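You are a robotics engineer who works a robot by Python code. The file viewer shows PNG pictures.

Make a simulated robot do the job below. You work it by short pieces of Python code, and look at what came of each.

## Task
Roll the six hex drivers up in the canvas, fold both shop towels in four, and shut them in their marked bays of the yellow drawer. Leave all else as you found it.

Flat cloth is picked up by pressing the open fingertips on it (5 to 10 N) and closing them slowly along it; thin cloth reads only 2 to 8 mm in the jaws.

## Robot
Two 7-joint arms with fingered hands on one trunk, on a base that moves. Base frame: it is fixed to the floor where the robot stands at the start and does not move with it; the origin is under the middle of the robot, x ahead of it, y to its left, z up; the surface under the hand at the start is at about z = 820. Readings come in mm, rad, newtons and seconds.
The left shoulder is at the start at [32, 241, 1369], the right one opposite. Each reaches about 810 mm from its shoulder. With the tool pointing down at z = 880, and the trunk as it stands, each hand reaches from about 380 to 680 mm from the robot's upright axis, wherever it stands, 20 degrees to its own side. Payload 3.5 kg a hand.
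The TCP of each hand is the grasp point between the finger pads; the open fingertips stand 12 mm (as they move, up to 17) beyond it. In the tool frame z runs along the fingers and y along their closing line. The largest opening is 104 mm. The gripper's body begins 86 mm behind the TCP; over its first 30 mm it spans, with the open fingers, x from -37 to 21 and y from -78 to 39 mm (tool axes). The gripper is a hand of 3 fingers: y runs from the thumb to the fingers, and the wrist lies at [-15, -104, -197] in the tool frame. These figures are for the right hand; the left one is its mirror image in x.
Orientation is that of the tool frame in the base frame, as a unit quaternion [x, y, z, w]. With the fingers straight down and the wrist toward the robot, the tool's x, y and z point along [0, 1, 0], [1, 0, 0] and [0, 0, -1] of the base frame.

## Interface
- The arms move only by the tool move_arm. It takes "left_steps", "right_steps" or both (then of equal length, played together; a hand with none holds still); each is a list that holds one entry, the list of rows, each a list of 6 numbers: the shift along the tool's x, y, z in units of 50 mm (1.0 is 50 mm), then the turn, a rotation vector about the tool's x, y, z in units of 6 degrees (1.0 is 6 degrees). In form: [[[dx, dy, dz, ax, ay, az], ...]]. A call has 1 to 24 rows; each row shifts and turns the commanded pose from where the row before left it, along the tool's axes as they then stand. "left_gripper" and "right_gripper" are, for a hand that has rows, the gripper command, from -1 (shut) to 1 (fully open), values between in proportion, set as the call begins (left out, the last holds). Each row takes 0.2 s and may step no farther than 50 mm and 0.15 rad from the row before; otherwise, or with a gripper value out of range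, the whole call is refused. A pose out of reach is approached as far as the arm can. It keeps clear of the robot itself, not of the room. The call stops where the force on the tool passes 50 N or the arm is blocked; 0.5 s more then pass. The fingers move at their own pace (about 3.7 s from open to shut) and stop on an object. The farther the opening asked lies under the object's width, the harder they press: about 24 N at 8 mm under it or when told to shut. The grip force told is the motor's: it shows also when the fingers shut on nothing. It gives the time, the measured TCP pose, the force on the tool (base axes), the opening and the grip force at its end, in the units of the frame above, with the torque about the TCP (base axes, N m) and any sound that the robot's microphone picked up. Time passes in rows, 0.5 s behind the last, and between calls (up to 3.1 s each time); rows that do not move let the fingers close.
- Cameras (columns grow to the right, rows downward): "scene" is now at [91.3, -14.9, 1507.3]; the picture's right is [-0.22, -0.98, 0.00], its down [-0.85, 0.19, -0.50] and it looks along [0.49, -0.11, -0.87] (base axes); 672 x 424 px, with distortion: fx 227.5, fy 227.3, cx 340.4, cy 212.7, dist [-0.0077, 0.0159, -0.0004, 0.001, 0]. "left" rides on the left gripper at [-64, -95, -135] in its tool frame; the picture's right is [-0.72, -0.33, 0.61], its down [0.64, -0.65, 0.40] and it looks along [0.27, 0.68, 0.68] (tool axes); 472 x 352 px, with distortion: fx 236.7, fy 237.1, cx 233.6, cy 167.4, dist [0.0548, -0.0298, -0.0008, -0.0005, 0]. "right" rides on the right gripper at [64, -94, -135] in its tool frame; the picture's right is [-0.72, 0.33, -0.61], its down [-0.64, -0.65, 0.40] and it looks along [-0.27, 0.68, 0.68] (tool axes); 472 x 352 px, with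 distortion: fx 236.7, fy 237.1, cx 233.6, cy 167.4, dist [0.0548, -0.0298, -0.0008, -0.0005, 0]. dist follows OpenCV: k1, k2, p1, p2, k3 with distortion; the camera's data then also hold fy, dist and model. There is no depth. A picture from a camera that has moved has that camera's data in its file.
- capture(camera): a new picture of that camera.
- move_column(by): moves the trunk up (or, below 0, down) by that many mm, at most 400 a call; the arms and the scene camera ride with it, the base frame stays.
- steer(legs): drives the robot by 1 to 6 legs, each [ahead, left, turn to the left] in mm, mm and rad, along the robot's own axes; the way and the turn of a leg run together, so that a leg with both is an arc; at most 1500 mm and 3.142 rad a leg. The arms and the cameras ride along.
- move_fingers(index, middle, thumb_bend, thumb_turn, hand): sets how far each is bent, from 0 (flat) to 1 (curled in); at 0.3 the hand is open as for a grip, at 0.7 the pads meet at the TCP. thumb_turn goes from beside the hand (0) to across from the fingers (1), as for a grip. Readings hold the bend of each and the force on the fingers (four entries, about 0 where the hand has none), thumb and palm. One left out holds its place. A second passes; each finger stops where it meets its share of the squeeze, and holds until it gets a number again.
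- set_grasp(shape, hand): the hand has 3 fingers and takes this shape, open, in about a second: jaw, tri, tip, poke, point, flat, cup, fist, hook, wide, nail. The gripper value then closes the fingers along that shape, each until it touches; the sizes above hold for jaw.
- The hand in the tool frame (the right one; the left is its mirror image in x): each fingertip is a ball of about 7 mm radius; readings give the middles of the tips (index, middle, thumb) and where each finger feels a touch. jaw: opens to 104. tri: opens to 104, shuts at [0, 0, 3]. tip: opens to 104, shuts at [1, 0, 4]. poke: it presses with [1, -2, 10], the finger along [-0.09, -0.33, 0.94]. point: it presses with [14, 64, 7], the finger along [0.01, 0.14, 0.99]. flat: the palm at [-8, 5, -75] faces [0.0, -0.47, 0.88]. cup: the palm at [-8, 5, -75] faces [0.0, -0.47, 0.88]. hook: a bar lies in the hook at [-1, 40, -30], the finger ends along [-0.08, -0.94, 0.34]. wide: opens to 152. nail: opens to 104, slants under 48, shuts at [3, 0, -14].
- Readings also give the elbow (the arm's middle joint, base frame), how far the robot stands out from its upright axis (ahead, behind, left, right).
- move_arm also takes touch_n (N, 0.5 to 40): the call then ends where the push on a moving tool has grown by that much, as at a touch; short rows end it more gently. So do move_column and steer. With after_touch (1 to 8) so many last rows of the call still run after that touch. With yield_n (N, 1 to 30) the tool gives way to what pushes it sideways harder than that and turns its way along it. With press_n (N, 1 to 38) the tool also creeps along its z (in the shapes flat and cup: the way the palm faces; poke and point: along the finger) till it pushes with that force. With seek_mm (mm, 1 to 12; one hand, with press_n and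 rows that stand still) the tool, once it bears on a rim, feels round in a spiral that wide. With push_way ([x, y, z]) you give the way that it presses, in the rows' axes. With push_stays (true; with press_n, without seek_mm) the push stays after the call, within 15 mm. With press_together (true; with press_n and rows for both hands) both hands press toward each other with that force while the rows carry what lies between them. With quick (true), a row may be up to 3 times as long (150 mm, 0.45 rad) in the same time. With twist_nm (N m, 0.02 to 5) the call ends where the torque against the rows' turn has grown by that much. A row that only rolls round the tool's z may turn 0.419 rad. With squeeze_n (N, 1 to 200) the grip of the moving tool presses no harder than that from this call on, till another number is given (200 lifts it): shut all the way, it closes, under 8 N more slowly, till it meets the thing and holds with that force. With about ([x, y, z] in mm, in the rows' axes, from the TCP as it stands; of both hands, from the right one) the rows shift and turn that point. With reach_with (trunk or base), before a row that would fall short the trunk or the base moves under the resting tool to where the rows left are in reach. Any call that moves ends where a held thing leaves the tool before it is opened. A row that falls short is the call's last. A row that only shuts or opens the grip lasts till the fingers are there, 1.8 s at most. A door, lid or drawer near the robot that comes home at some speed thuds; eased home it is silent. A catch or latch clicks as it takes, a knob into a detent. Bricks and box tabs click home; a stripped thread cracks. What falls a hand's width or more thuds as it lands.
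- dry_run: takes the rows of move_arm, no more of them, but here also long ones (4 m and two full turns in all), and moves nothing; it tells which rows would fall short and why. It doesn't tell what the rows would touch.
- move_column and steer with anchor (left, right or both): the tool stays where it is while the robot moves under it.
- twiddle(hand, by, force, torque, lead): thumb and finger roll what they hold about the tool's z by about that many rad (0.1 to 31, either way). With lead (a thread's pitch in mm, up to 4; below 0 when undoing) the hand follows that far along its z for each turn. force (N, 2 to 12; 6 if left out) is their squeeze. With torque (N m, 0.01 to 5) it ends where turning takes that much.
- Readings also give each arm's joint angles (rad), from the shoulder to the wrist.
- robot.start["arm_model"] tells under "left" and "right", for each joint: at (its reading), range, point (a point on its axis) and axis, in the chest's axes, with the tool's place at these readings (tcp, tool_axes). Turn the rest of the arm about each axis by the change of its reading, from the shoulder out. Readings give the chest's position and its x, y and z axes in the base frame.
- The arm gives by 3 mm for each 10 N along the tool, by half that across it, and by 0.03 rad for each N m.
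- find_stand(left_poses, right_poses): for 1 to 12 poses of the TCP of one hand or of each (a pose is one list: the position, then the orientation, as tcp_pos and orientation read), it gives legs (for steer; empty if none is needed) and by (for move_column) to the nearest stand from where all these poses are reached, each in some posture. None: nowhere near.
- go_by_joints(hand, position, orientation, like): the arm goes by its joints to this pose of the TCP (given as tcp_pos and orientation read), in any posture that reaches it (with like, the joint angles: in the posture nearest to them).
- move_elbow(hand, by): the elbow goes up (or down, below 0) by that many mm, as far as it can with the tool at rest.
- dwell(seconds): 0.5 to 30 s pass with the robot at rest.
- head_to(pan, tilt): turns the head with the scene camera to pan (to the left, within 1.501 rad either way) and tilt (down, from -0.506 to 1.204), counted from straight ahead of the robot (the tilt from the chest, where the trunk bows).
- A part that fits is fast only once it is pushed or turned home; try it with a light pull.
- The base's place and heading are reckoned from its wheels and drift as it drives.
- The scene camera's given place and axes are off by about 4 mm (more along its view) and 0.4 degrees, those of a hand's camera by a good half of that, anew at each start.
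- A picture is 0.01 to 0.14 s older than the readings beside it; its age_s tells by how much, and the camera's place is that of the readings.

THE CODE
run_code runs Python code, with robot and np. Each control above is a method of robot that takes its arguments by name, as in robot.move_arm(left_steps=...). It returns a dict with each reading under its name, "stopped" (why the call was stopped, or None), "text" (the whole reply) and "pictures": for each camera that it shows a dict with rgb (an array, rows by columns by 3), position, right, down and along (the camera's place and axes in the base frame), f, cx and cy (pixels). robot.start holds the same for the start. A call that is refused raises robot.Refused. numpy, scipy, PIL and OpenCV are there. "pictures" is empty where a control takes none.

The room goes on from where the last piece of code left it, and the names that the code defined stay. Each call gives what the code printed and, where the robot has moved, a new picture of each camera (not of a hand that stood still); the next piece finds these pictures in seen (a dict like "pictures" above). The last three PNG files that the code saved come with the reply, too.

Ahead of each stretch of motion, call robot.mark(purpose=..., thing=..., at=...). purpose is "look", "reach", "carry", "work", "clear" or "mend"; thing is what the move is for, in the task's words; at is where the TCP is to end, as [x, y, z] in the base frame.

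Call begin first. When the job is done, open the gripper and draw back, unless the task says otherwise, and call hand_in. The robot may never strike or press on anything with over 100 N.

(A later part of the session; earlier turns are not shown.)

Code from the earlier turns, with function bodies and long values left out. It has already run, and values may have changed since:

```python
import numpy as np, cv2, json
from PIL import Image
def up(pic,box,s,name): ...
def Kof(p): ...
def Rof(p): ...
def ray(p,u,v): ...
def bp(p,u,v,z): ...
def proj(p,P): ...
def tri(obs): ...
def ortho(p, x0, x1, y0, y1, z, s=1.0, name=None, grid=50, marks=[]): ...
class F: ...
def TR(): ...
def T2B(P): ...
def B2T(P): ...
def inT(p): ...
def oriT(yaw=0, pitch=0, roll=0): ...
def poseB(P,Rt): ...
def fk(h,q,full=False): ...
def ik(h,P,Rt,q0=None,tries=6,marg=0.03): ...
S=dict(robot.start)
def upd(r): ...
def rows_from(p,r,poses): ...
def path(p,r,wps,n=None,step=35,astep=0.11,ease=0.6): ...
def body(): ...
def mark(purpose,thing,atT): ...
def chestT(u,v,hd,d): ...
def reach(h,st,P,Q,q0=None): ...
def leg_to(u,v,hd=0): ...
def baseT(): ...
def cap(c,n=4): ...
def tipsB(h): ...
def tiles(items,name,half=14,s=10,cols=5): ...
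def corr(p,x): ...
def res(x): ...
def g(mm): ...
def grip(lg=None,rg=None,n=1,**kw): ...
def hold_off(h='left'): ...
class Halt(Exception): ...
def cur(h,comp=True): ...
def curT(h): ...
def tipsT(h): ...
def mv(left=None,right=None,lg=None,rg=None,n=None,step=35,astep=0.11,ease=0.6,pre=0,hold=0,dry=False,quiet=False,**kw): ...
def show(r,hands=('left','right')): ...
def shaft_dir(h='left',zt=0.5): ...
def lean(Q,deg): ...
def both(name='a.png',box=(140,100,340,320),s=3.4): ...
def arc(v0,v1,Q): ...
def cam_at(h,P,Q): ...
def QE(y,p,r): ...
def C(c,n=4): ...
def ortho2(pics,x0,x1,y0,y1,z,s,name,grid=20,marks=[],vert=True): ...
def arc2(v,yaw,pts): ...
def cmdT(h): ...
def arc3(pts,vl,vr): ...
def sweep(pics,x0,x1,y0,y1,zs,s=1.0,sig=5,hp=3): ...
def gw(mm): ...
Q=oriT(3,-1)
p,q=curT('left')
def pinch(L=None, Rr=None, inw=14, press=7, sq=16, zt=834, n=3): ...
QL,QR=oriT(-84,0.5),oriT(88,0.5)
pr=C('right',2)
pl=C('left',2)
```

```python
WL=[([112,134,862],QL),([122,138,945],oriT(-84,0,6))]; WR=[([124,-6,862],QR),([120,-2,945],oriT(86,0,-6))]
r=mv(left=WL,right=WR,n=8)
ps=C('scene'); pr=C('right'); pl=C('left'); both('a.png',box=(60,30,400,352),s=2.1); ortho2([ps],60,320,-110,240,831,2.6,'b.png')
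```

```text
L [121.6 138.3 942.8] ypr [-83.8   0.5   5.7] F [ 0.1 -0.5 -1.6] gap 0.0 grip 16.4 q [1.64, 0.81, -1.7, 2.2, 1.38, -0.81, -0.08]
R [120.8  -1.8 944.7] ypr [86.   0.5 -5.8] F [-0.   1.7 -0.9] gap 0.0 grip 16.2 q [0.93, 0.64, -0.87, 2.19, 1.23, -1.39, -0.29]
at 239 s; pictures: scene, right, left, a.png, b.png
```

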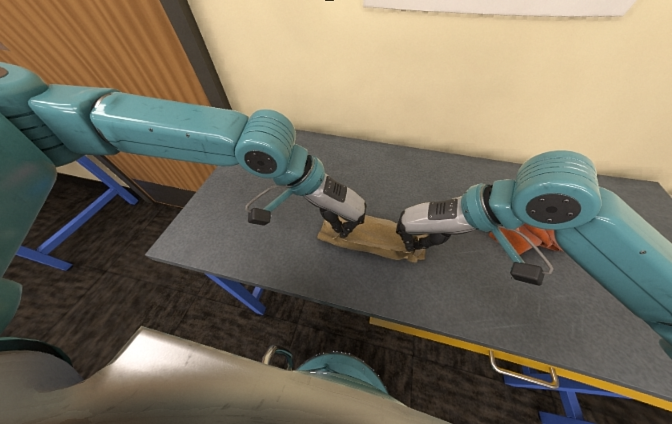

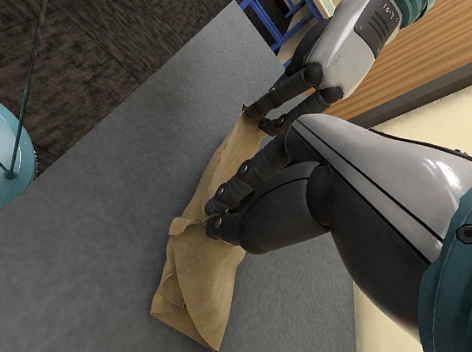

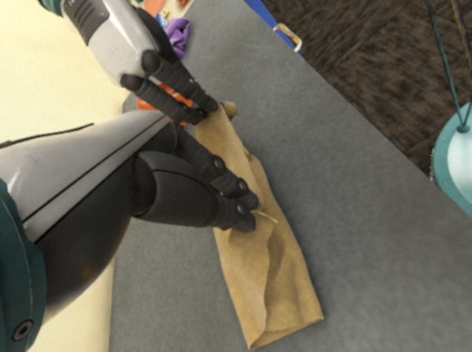

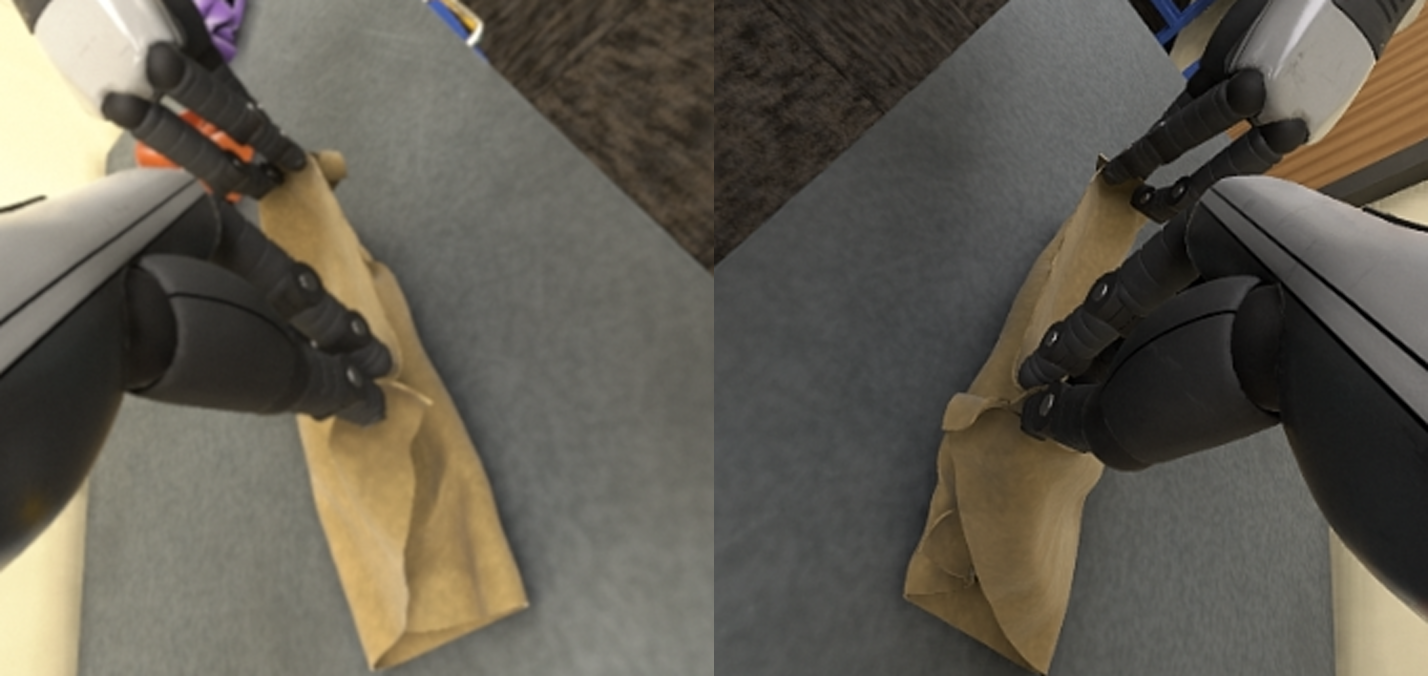

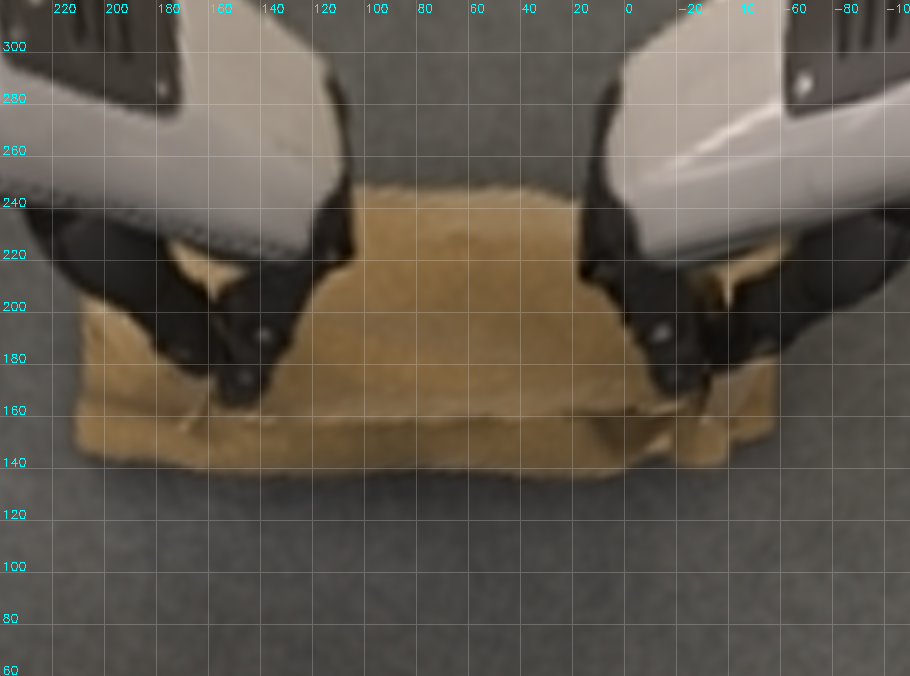

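```python
def ends():
    pass
print([bp(pl,*uv,823) for uv in[(323,318),(250,349)]],[bp(pr,*uv,823) for uv in[(151,314),(218,350)]])
ps0=ps
pL,qL=curT('left'); pR,qR=curT('right')
r=mv(left=[(pL+[-24,0,14],qL)],right=[(pR+[-24,0,12],qR)],n=4,hold=2)
ps=C('scene'); pr=C('right'); pl=C('left'); both('a.png',box=(60,30,400,352),s=2.1); ortho2([ps0,ps],100,280,-110,240,831,2.6,'b.png')
```

```text
[array([151.6, 209.2, 823. ]), array([246.8, 209.1, 823. ])] [array([162. , -60.1, 823. ]), array([256. , -62.1, 823. ])]
L [ 98.3 139.1 956.9] ypr [-83.8   0.6   5.6] F [ 0.2 -1.3 -1.7] gap 0.0 grip 15.9 q [1.66, 0.84, -1.68, 2.3, 1.35, -0.85, 0.01]
R [ 96.9  -1.4 956.6] ypr [86.   0.5 -5.8] F [ 0.5  0.7 -0.4] gap 0.0 grip 15.9 q [0.93, 0.65, -0.86, 2.29, 1.23, -1.42, -0.21]
at 245 s; pictures: scene, right, left, a.png, b.png
```

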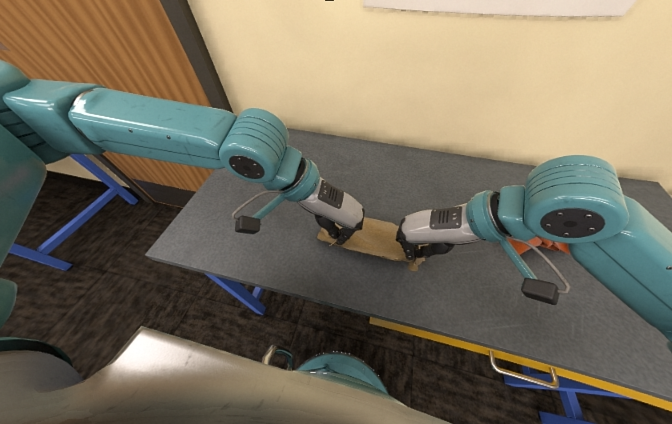

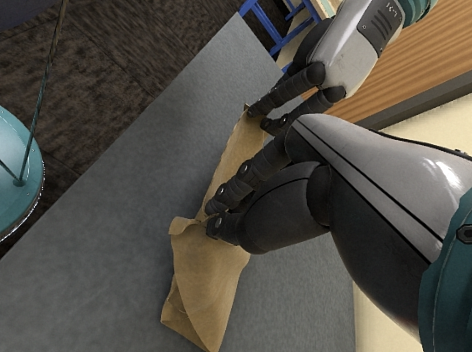

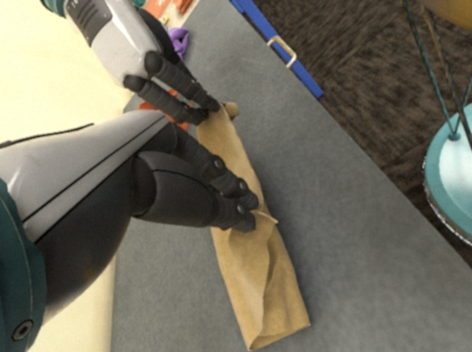

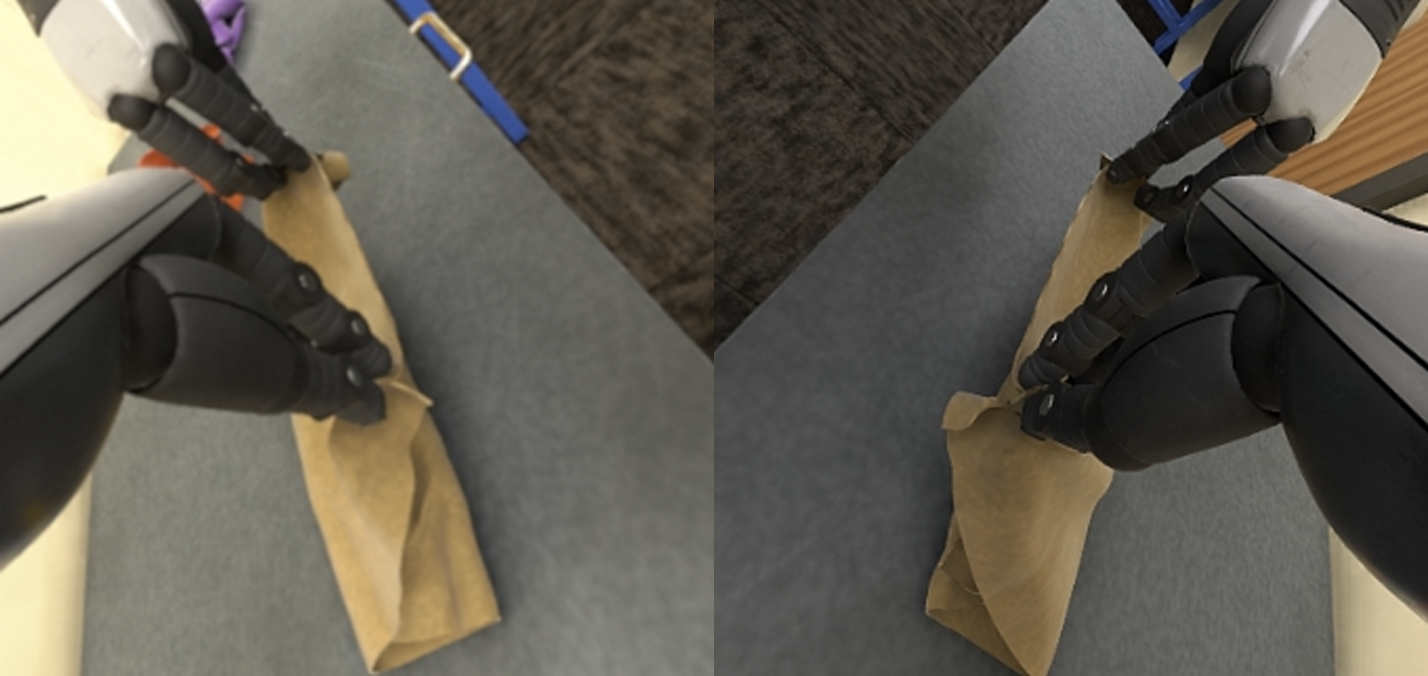

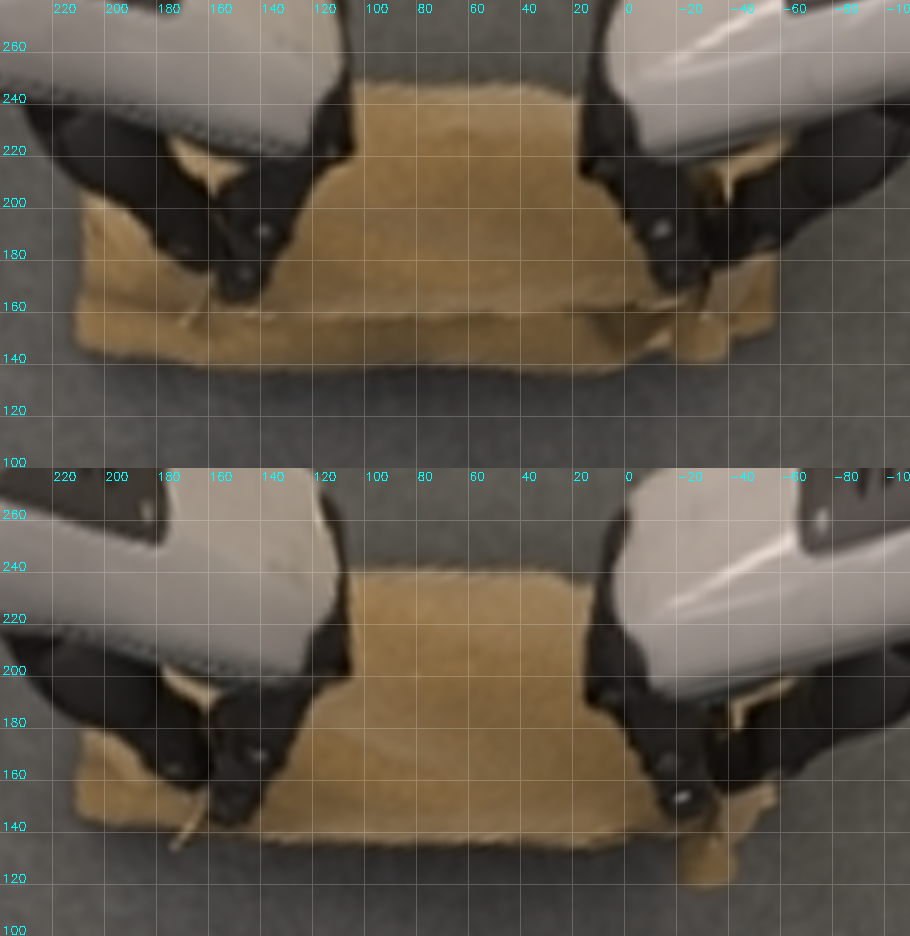

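```python
pL,qL=curT('left'); pR,qR=curT('right')
QL,QR=oriT(-85,0,12),oriT(86,0,-12)
mark('work','canvas',[80,139,838])
r=mv(left=[([74,139.5,905],QL),([68,139.5,865],QL),([78,139.5,838],QL)],right=[([74,-1,905],QR),([70,-1,865],QR),([81,-1,838],QR)],n=9)
pL,qL=curT('left'); pR,qR=curT('right')
mark('clear','canvas',[160,190,905])
r=mv(left=[(pL+[-3,18,0],qL)],right=[(pR+[-3,-18,0],qR)],lg=g(46),rg=g(46),n=6,ease=0,quiet=True)
r=mv(left=[(pL+[-4,28,32],qL),([150,200,915],oriT(-45))],right=[(pR+[-4,-28,32],qR),([150,-70,915],oriT(45))],lg=g(90),rg=g(90),step=28)
ps=C('scene'); pr=C('right'); pl=C('left'); both('a.png',box=(20,0,340,352),s=2.2); ortho2([ps],30,280,-110,240,831,3,'b.png')
```

```text
L [ 78.3 139.1 838.1] ypr [-85.1  -0.3  12.3] F [-0.3 -0.8 -1.2] gap 0.0 grip 15.9 q [1.33, 0.82, -1.82, 2.27, 0.72, -0.73, 0.15]
R [ 80.7  -1.5 837.6] ypr [ 85.9  -0.  -12.2] F [-0.6  0.9  0.4] gap 0.0 grip 15.8 q [0.64, 0.73, -1.03, 2.26, 0.83, -1.12, -0.35]
L [150.6 200.  914.8] ypr [-44.9   0.2   0.2] F [-0.5 -0.1 -0.5] gap 88.6 grip 0.0 q [1.46, 0.98, -1.62, 2.27, 0.92, -0.93, 0.66]
R [150.6 -70.2 915.1] ypr [45.2  0.1  0.1] F [-0.4  0.7  0.1] gap 91.3 grip 0.0 q [0.72, 0.81, -0.75, 2.27, 0.89, -1.33, 0.29]
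at 251 s; pictures: scene, right, left, a.png, b.png
```

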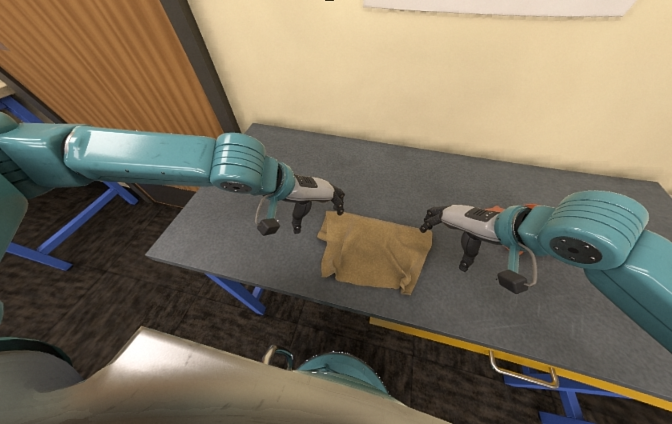

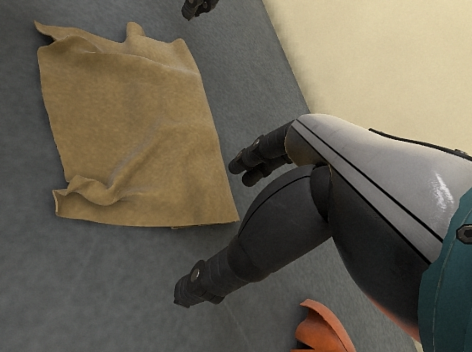

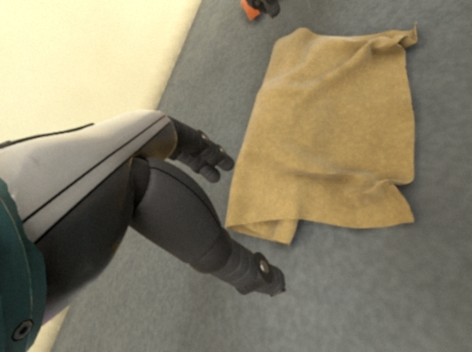

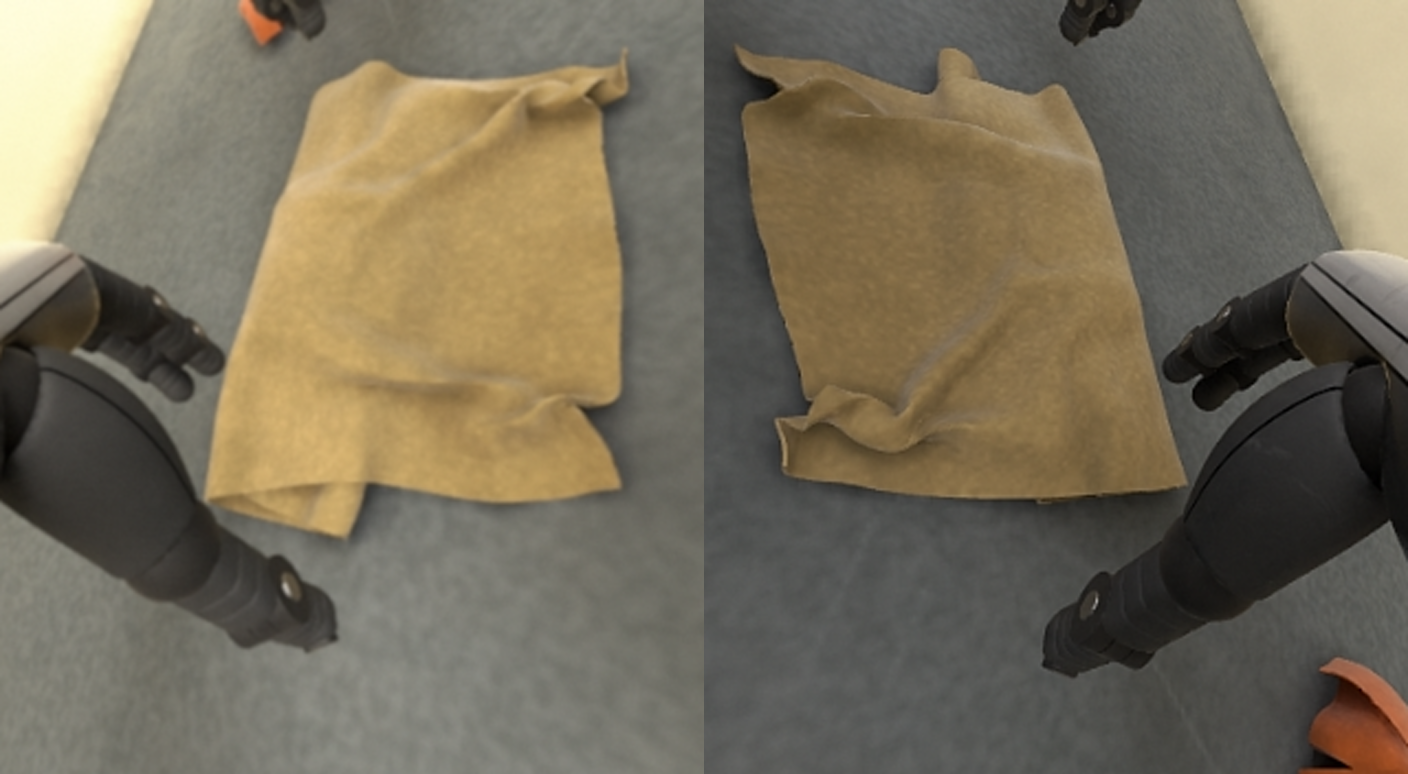

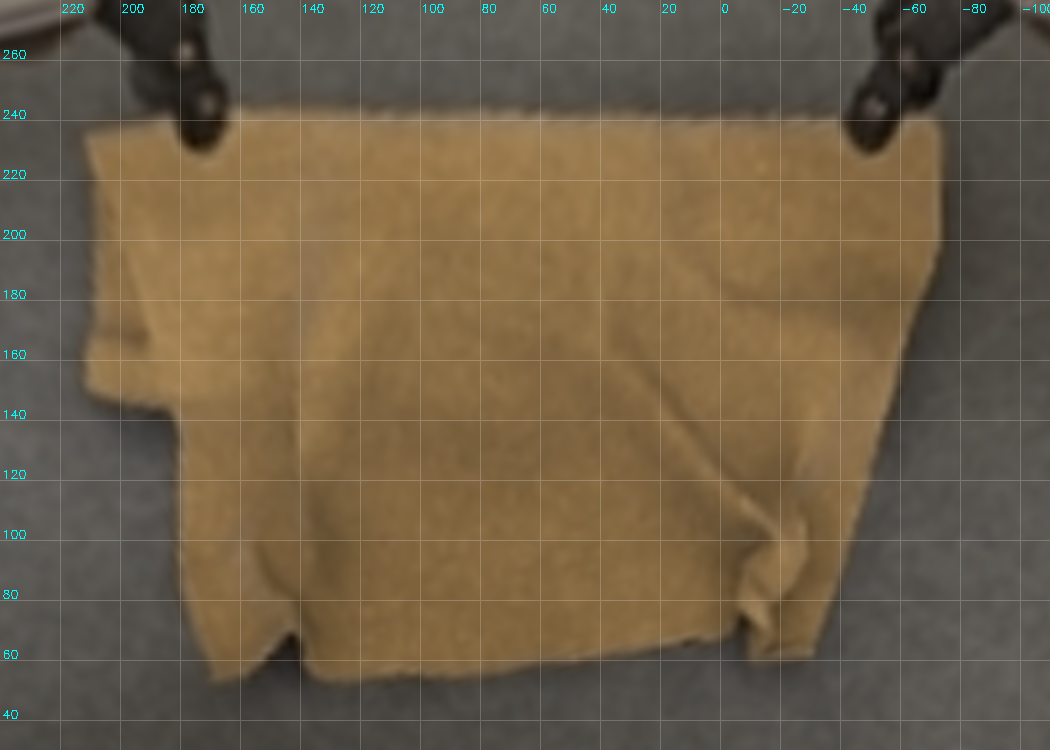

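```python
QL,QR=oriT(-6,0),oriT(6,0)
mark('reach','canvas roll',[187,162,831])
WL=[([184,165,880],QL),([186,162,842],QL)]; WR=[([184,-26,880],QR),([186,-22,842],QR)]
r=mv(left=WL,right=WR,dry=True)
r=mv(left=WL,right=WR,lg=1,rg=1,step=25)
print(tipsT('left'),tipsT('right'))
pr=C('right',2); pl=C('left',2); both('a.png',box=(20,0,340,352),s=2.2)
```

```text
9 rows every row is in reach
left fingertips at the last pose, as now bent (base frame): [[827.0, -62.0, 838.0], [836.0, -47.0, 838.0], [740.0, -3.0, 839.0]]
right fingertips at the last pose, as now bent (base frame): [[761.0, -208.0, 838.0], [756.0, -224.0, 838.0], [660.0, -180.0, 839.0]]
L [186.3 161.2 841.8] ypr [-6.   0.  -0.3] F [-0.3  0.4 -0.3] gap 98.7 grip 0.0 q [1.25, 0.62, -1.63, 2.08, 0.44, -1.38, 1.48]
R [186.  -22.1 841.7] ypr [ 6.1  0.3 -0.1] F [-0.1  0.3  0.3] gap 100.8 grip 0.2 q [0.64, 0.45, -0.94, 2.07, 0.19, -1.58, 0.92]
[[244.  148.6 839.4]
 [246.3 166.1 837.6]
 [126.6 167.3 839.9]] [[240.4 -10.6 837.3]
 [245.8 -27.  837.9]
 [128.2 -28.7 839.7]]
at 253 s; pictures: scene, right, left, a.png
```

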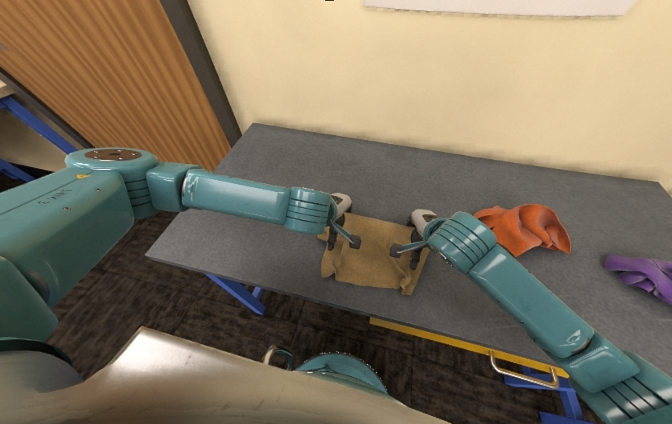

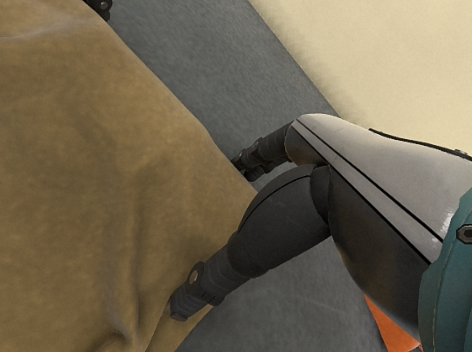

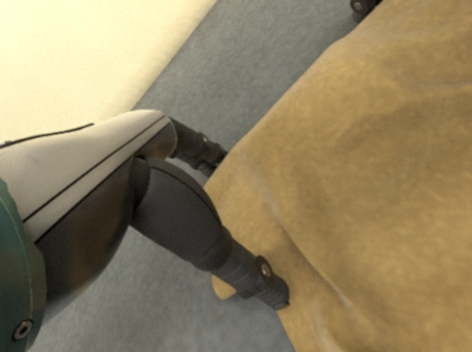

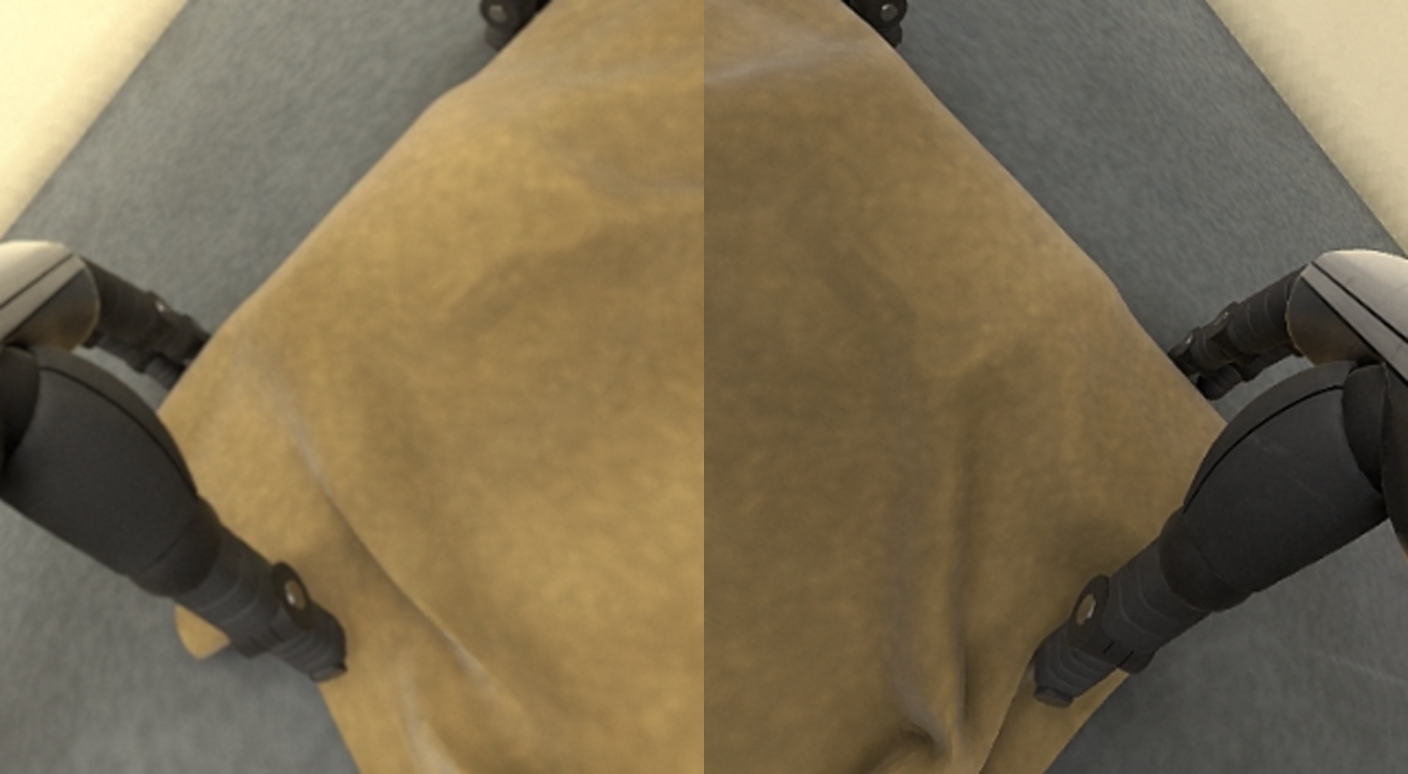

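```python
r=mv(left=[([186,161,832.5],oriT(-6,-0.5))],right=[([187,-22,832.5],oriT(6,-0.5))],n=2,ease=0,quiet=True)
r=mv(left=[],right=[],n=2,press_n=4,quiet=True)
mark('work','canvas roll',[176,161,833])
r=mv(left=[(cmdT('left')+[-9,0,0],QL)],right=[(cmdT('right')+[2,0,0],QR)],n=16,ease=0,hold=6,press_n=4,lg=-1,rg=-1,squeeze_n=18)
print(S['left_fingertips'],S['right_fingertips'])
pr=C('right',1); pl=C('left',1); ps=C('scene',1); both('a.png',box=(20,0,340,352),s=2.2); up(ps,(290,170,470,320),6,'b.png')
```

```text
L [175.7 159.9 832.2] ypr [-6.2 -0.   0.3] F [0.3 0.3 3.6] gap 0.0 grip 18.1 q [1.22, 0.62, -1.64, 2.09, 0.4, -1.4, 1.5]
R [188.4 -22.  831.8] ypr [ 5.9 -0.3 -0.2] F [-0.4  0.7  4.1] gap 32.5 grip 4.8 q [0.63, 0.44, -0.94, 2.05, 0.16, -1.54, 0.93]
[[-6.3, -2.4, 2.7], [13.0, -0.8, 2.8], [0.0, -18.7, 3.2]] [[5.3, 48.1, 5.1], [-11.8, -2.1, 2.4], [0.5, -16.5, 1.5]]
at 265 s; pictures: scene, right, left, a.png, b.png
```

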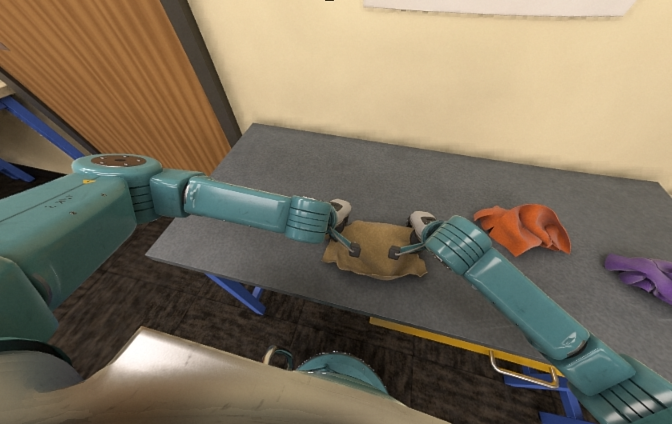

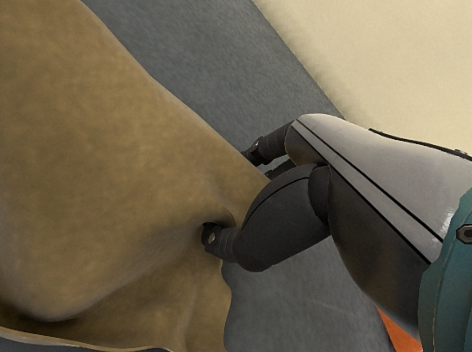

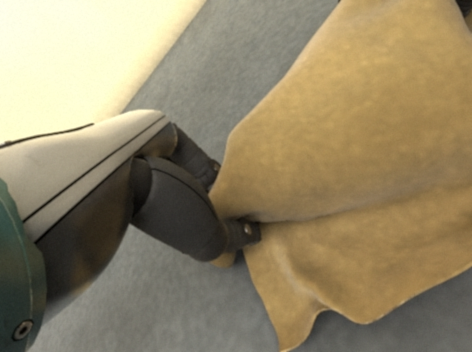

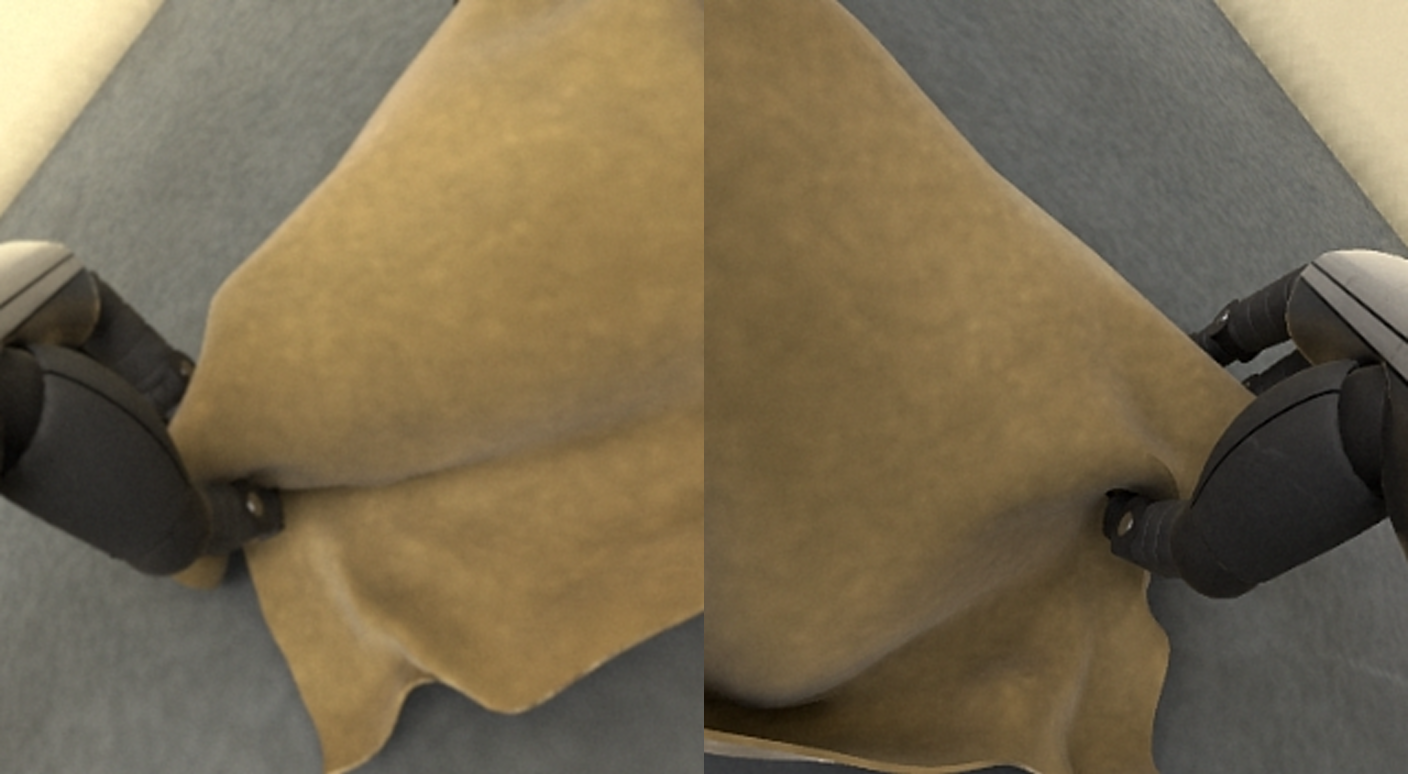

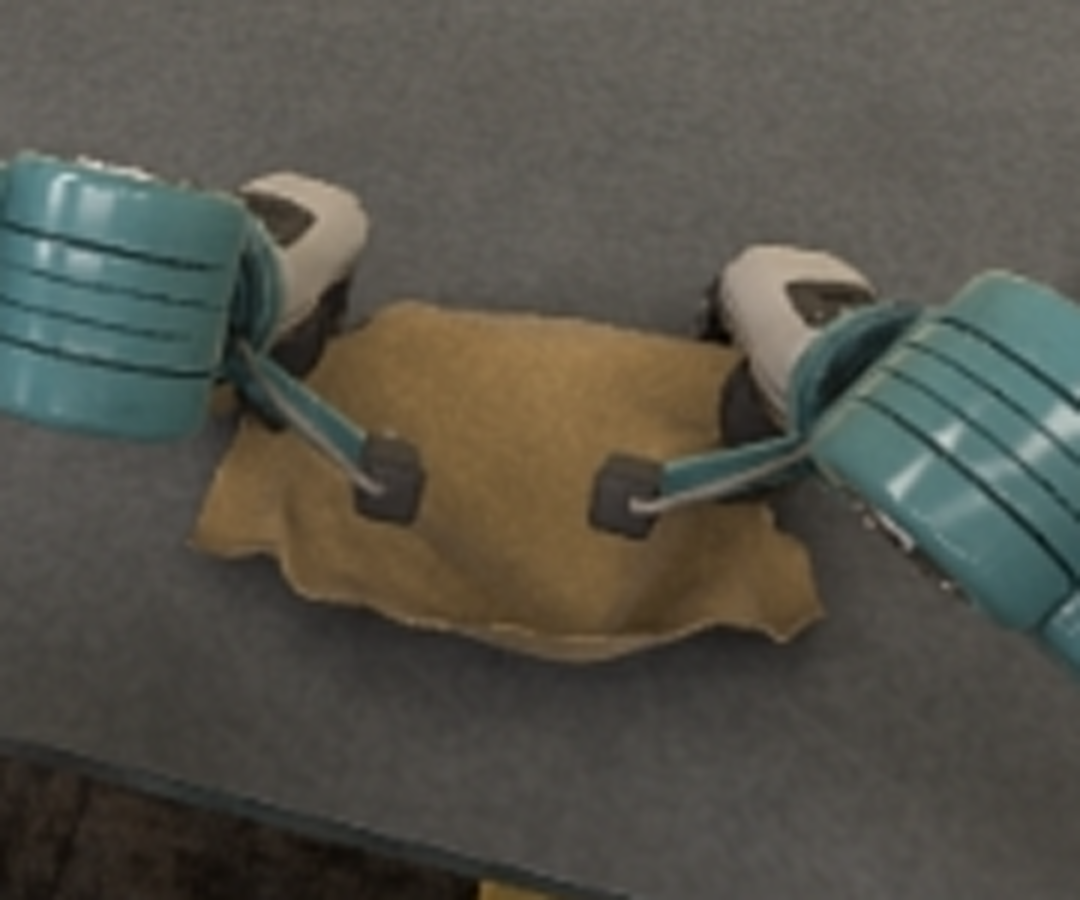

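```python
r=grip(rg=-1,n=8,squeeze_n=18)
print(S['right_fingertips'],S['right_bend'],S['right_finger forces'],[l for l in r['text'].split('\n') if 'touch' in l])
pr=C('right',1); pl=C('left',1); both('a.png',box=(20,0,340,352),s=2.2)
```

```text
R [188.4 -22.  831.8] ypr [ 5.8 -0.3 -0.2] F [-0.7  0.9  3.9] gap 32.5 grip 4.7 q [0.63, 0.44, -0.94, 2.05, 0.16, -1.54, 0.93]
[[5.3, 48.1, 5.1], [-11.8, -2.1, 2.4], [0.5, -16.5, 1.5]] [0.38, 0.72, 0.6, 1.0] [0.0, 0.9, 0.0, 0.0, 2.2, 0.0] ['left_touch: [[-8.7, -4.1, -15.7], -, [-1.3, -13.5, -2.6]]', 'right_touch: [-, [-11.1, -7.0, 7.1], [1.4, -11.5, 5.6]]']
at 269 s; pictures: scene, a.png
```

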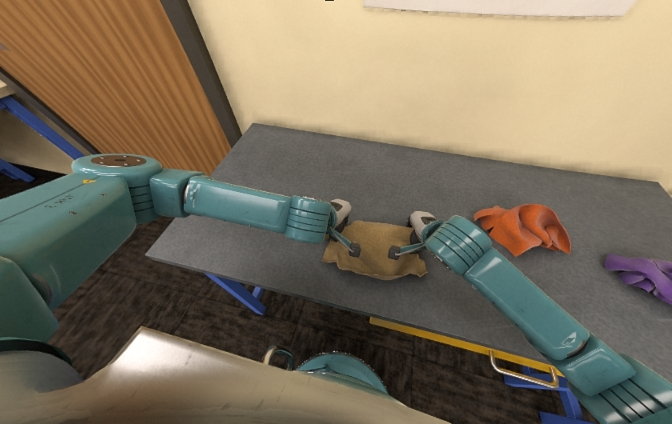

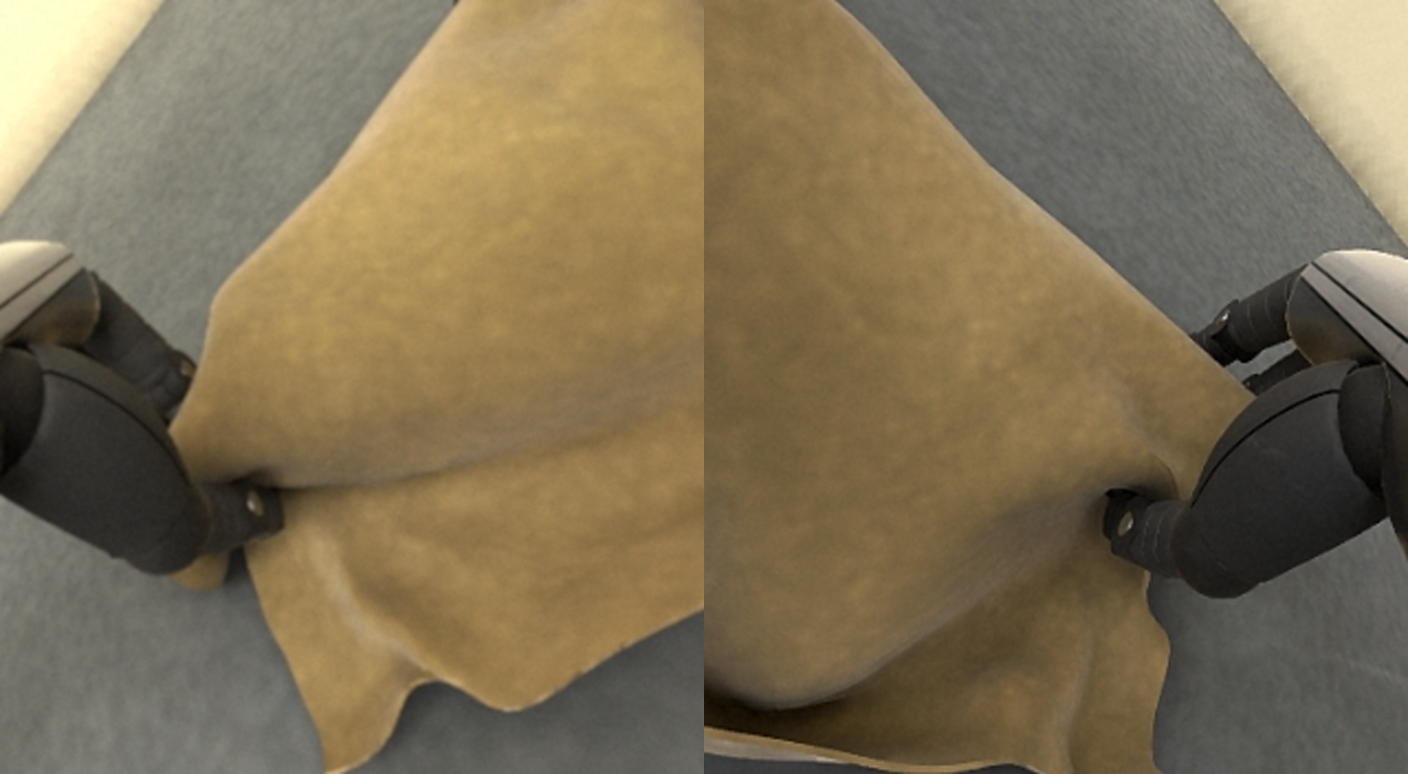

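```python
import inspect
ps=C('scene'); pl=C('left'); pr=C('right')
Image.fromarray(cv2.resize(ps['rgb'],None,fx=2,fy=2,interpolation=cv2.INTER_CUBIC)).save('s.png')
Image.fromarray(np.hstack([cv2.resize(pl['rgb'],None,fx=2,fy=2,interpolation=cv2.INTER_CUBIC),cv2.resize(pr['rgb'],None,fx=2,fy=2,interpolation=cv2.INTER_CUBIC)])).save('a.png')
ortho2([ps],0,320,-140,280,840,3,'o.png')
```

```text
at 274 s; pictures: s.png, a.png, o.png
```

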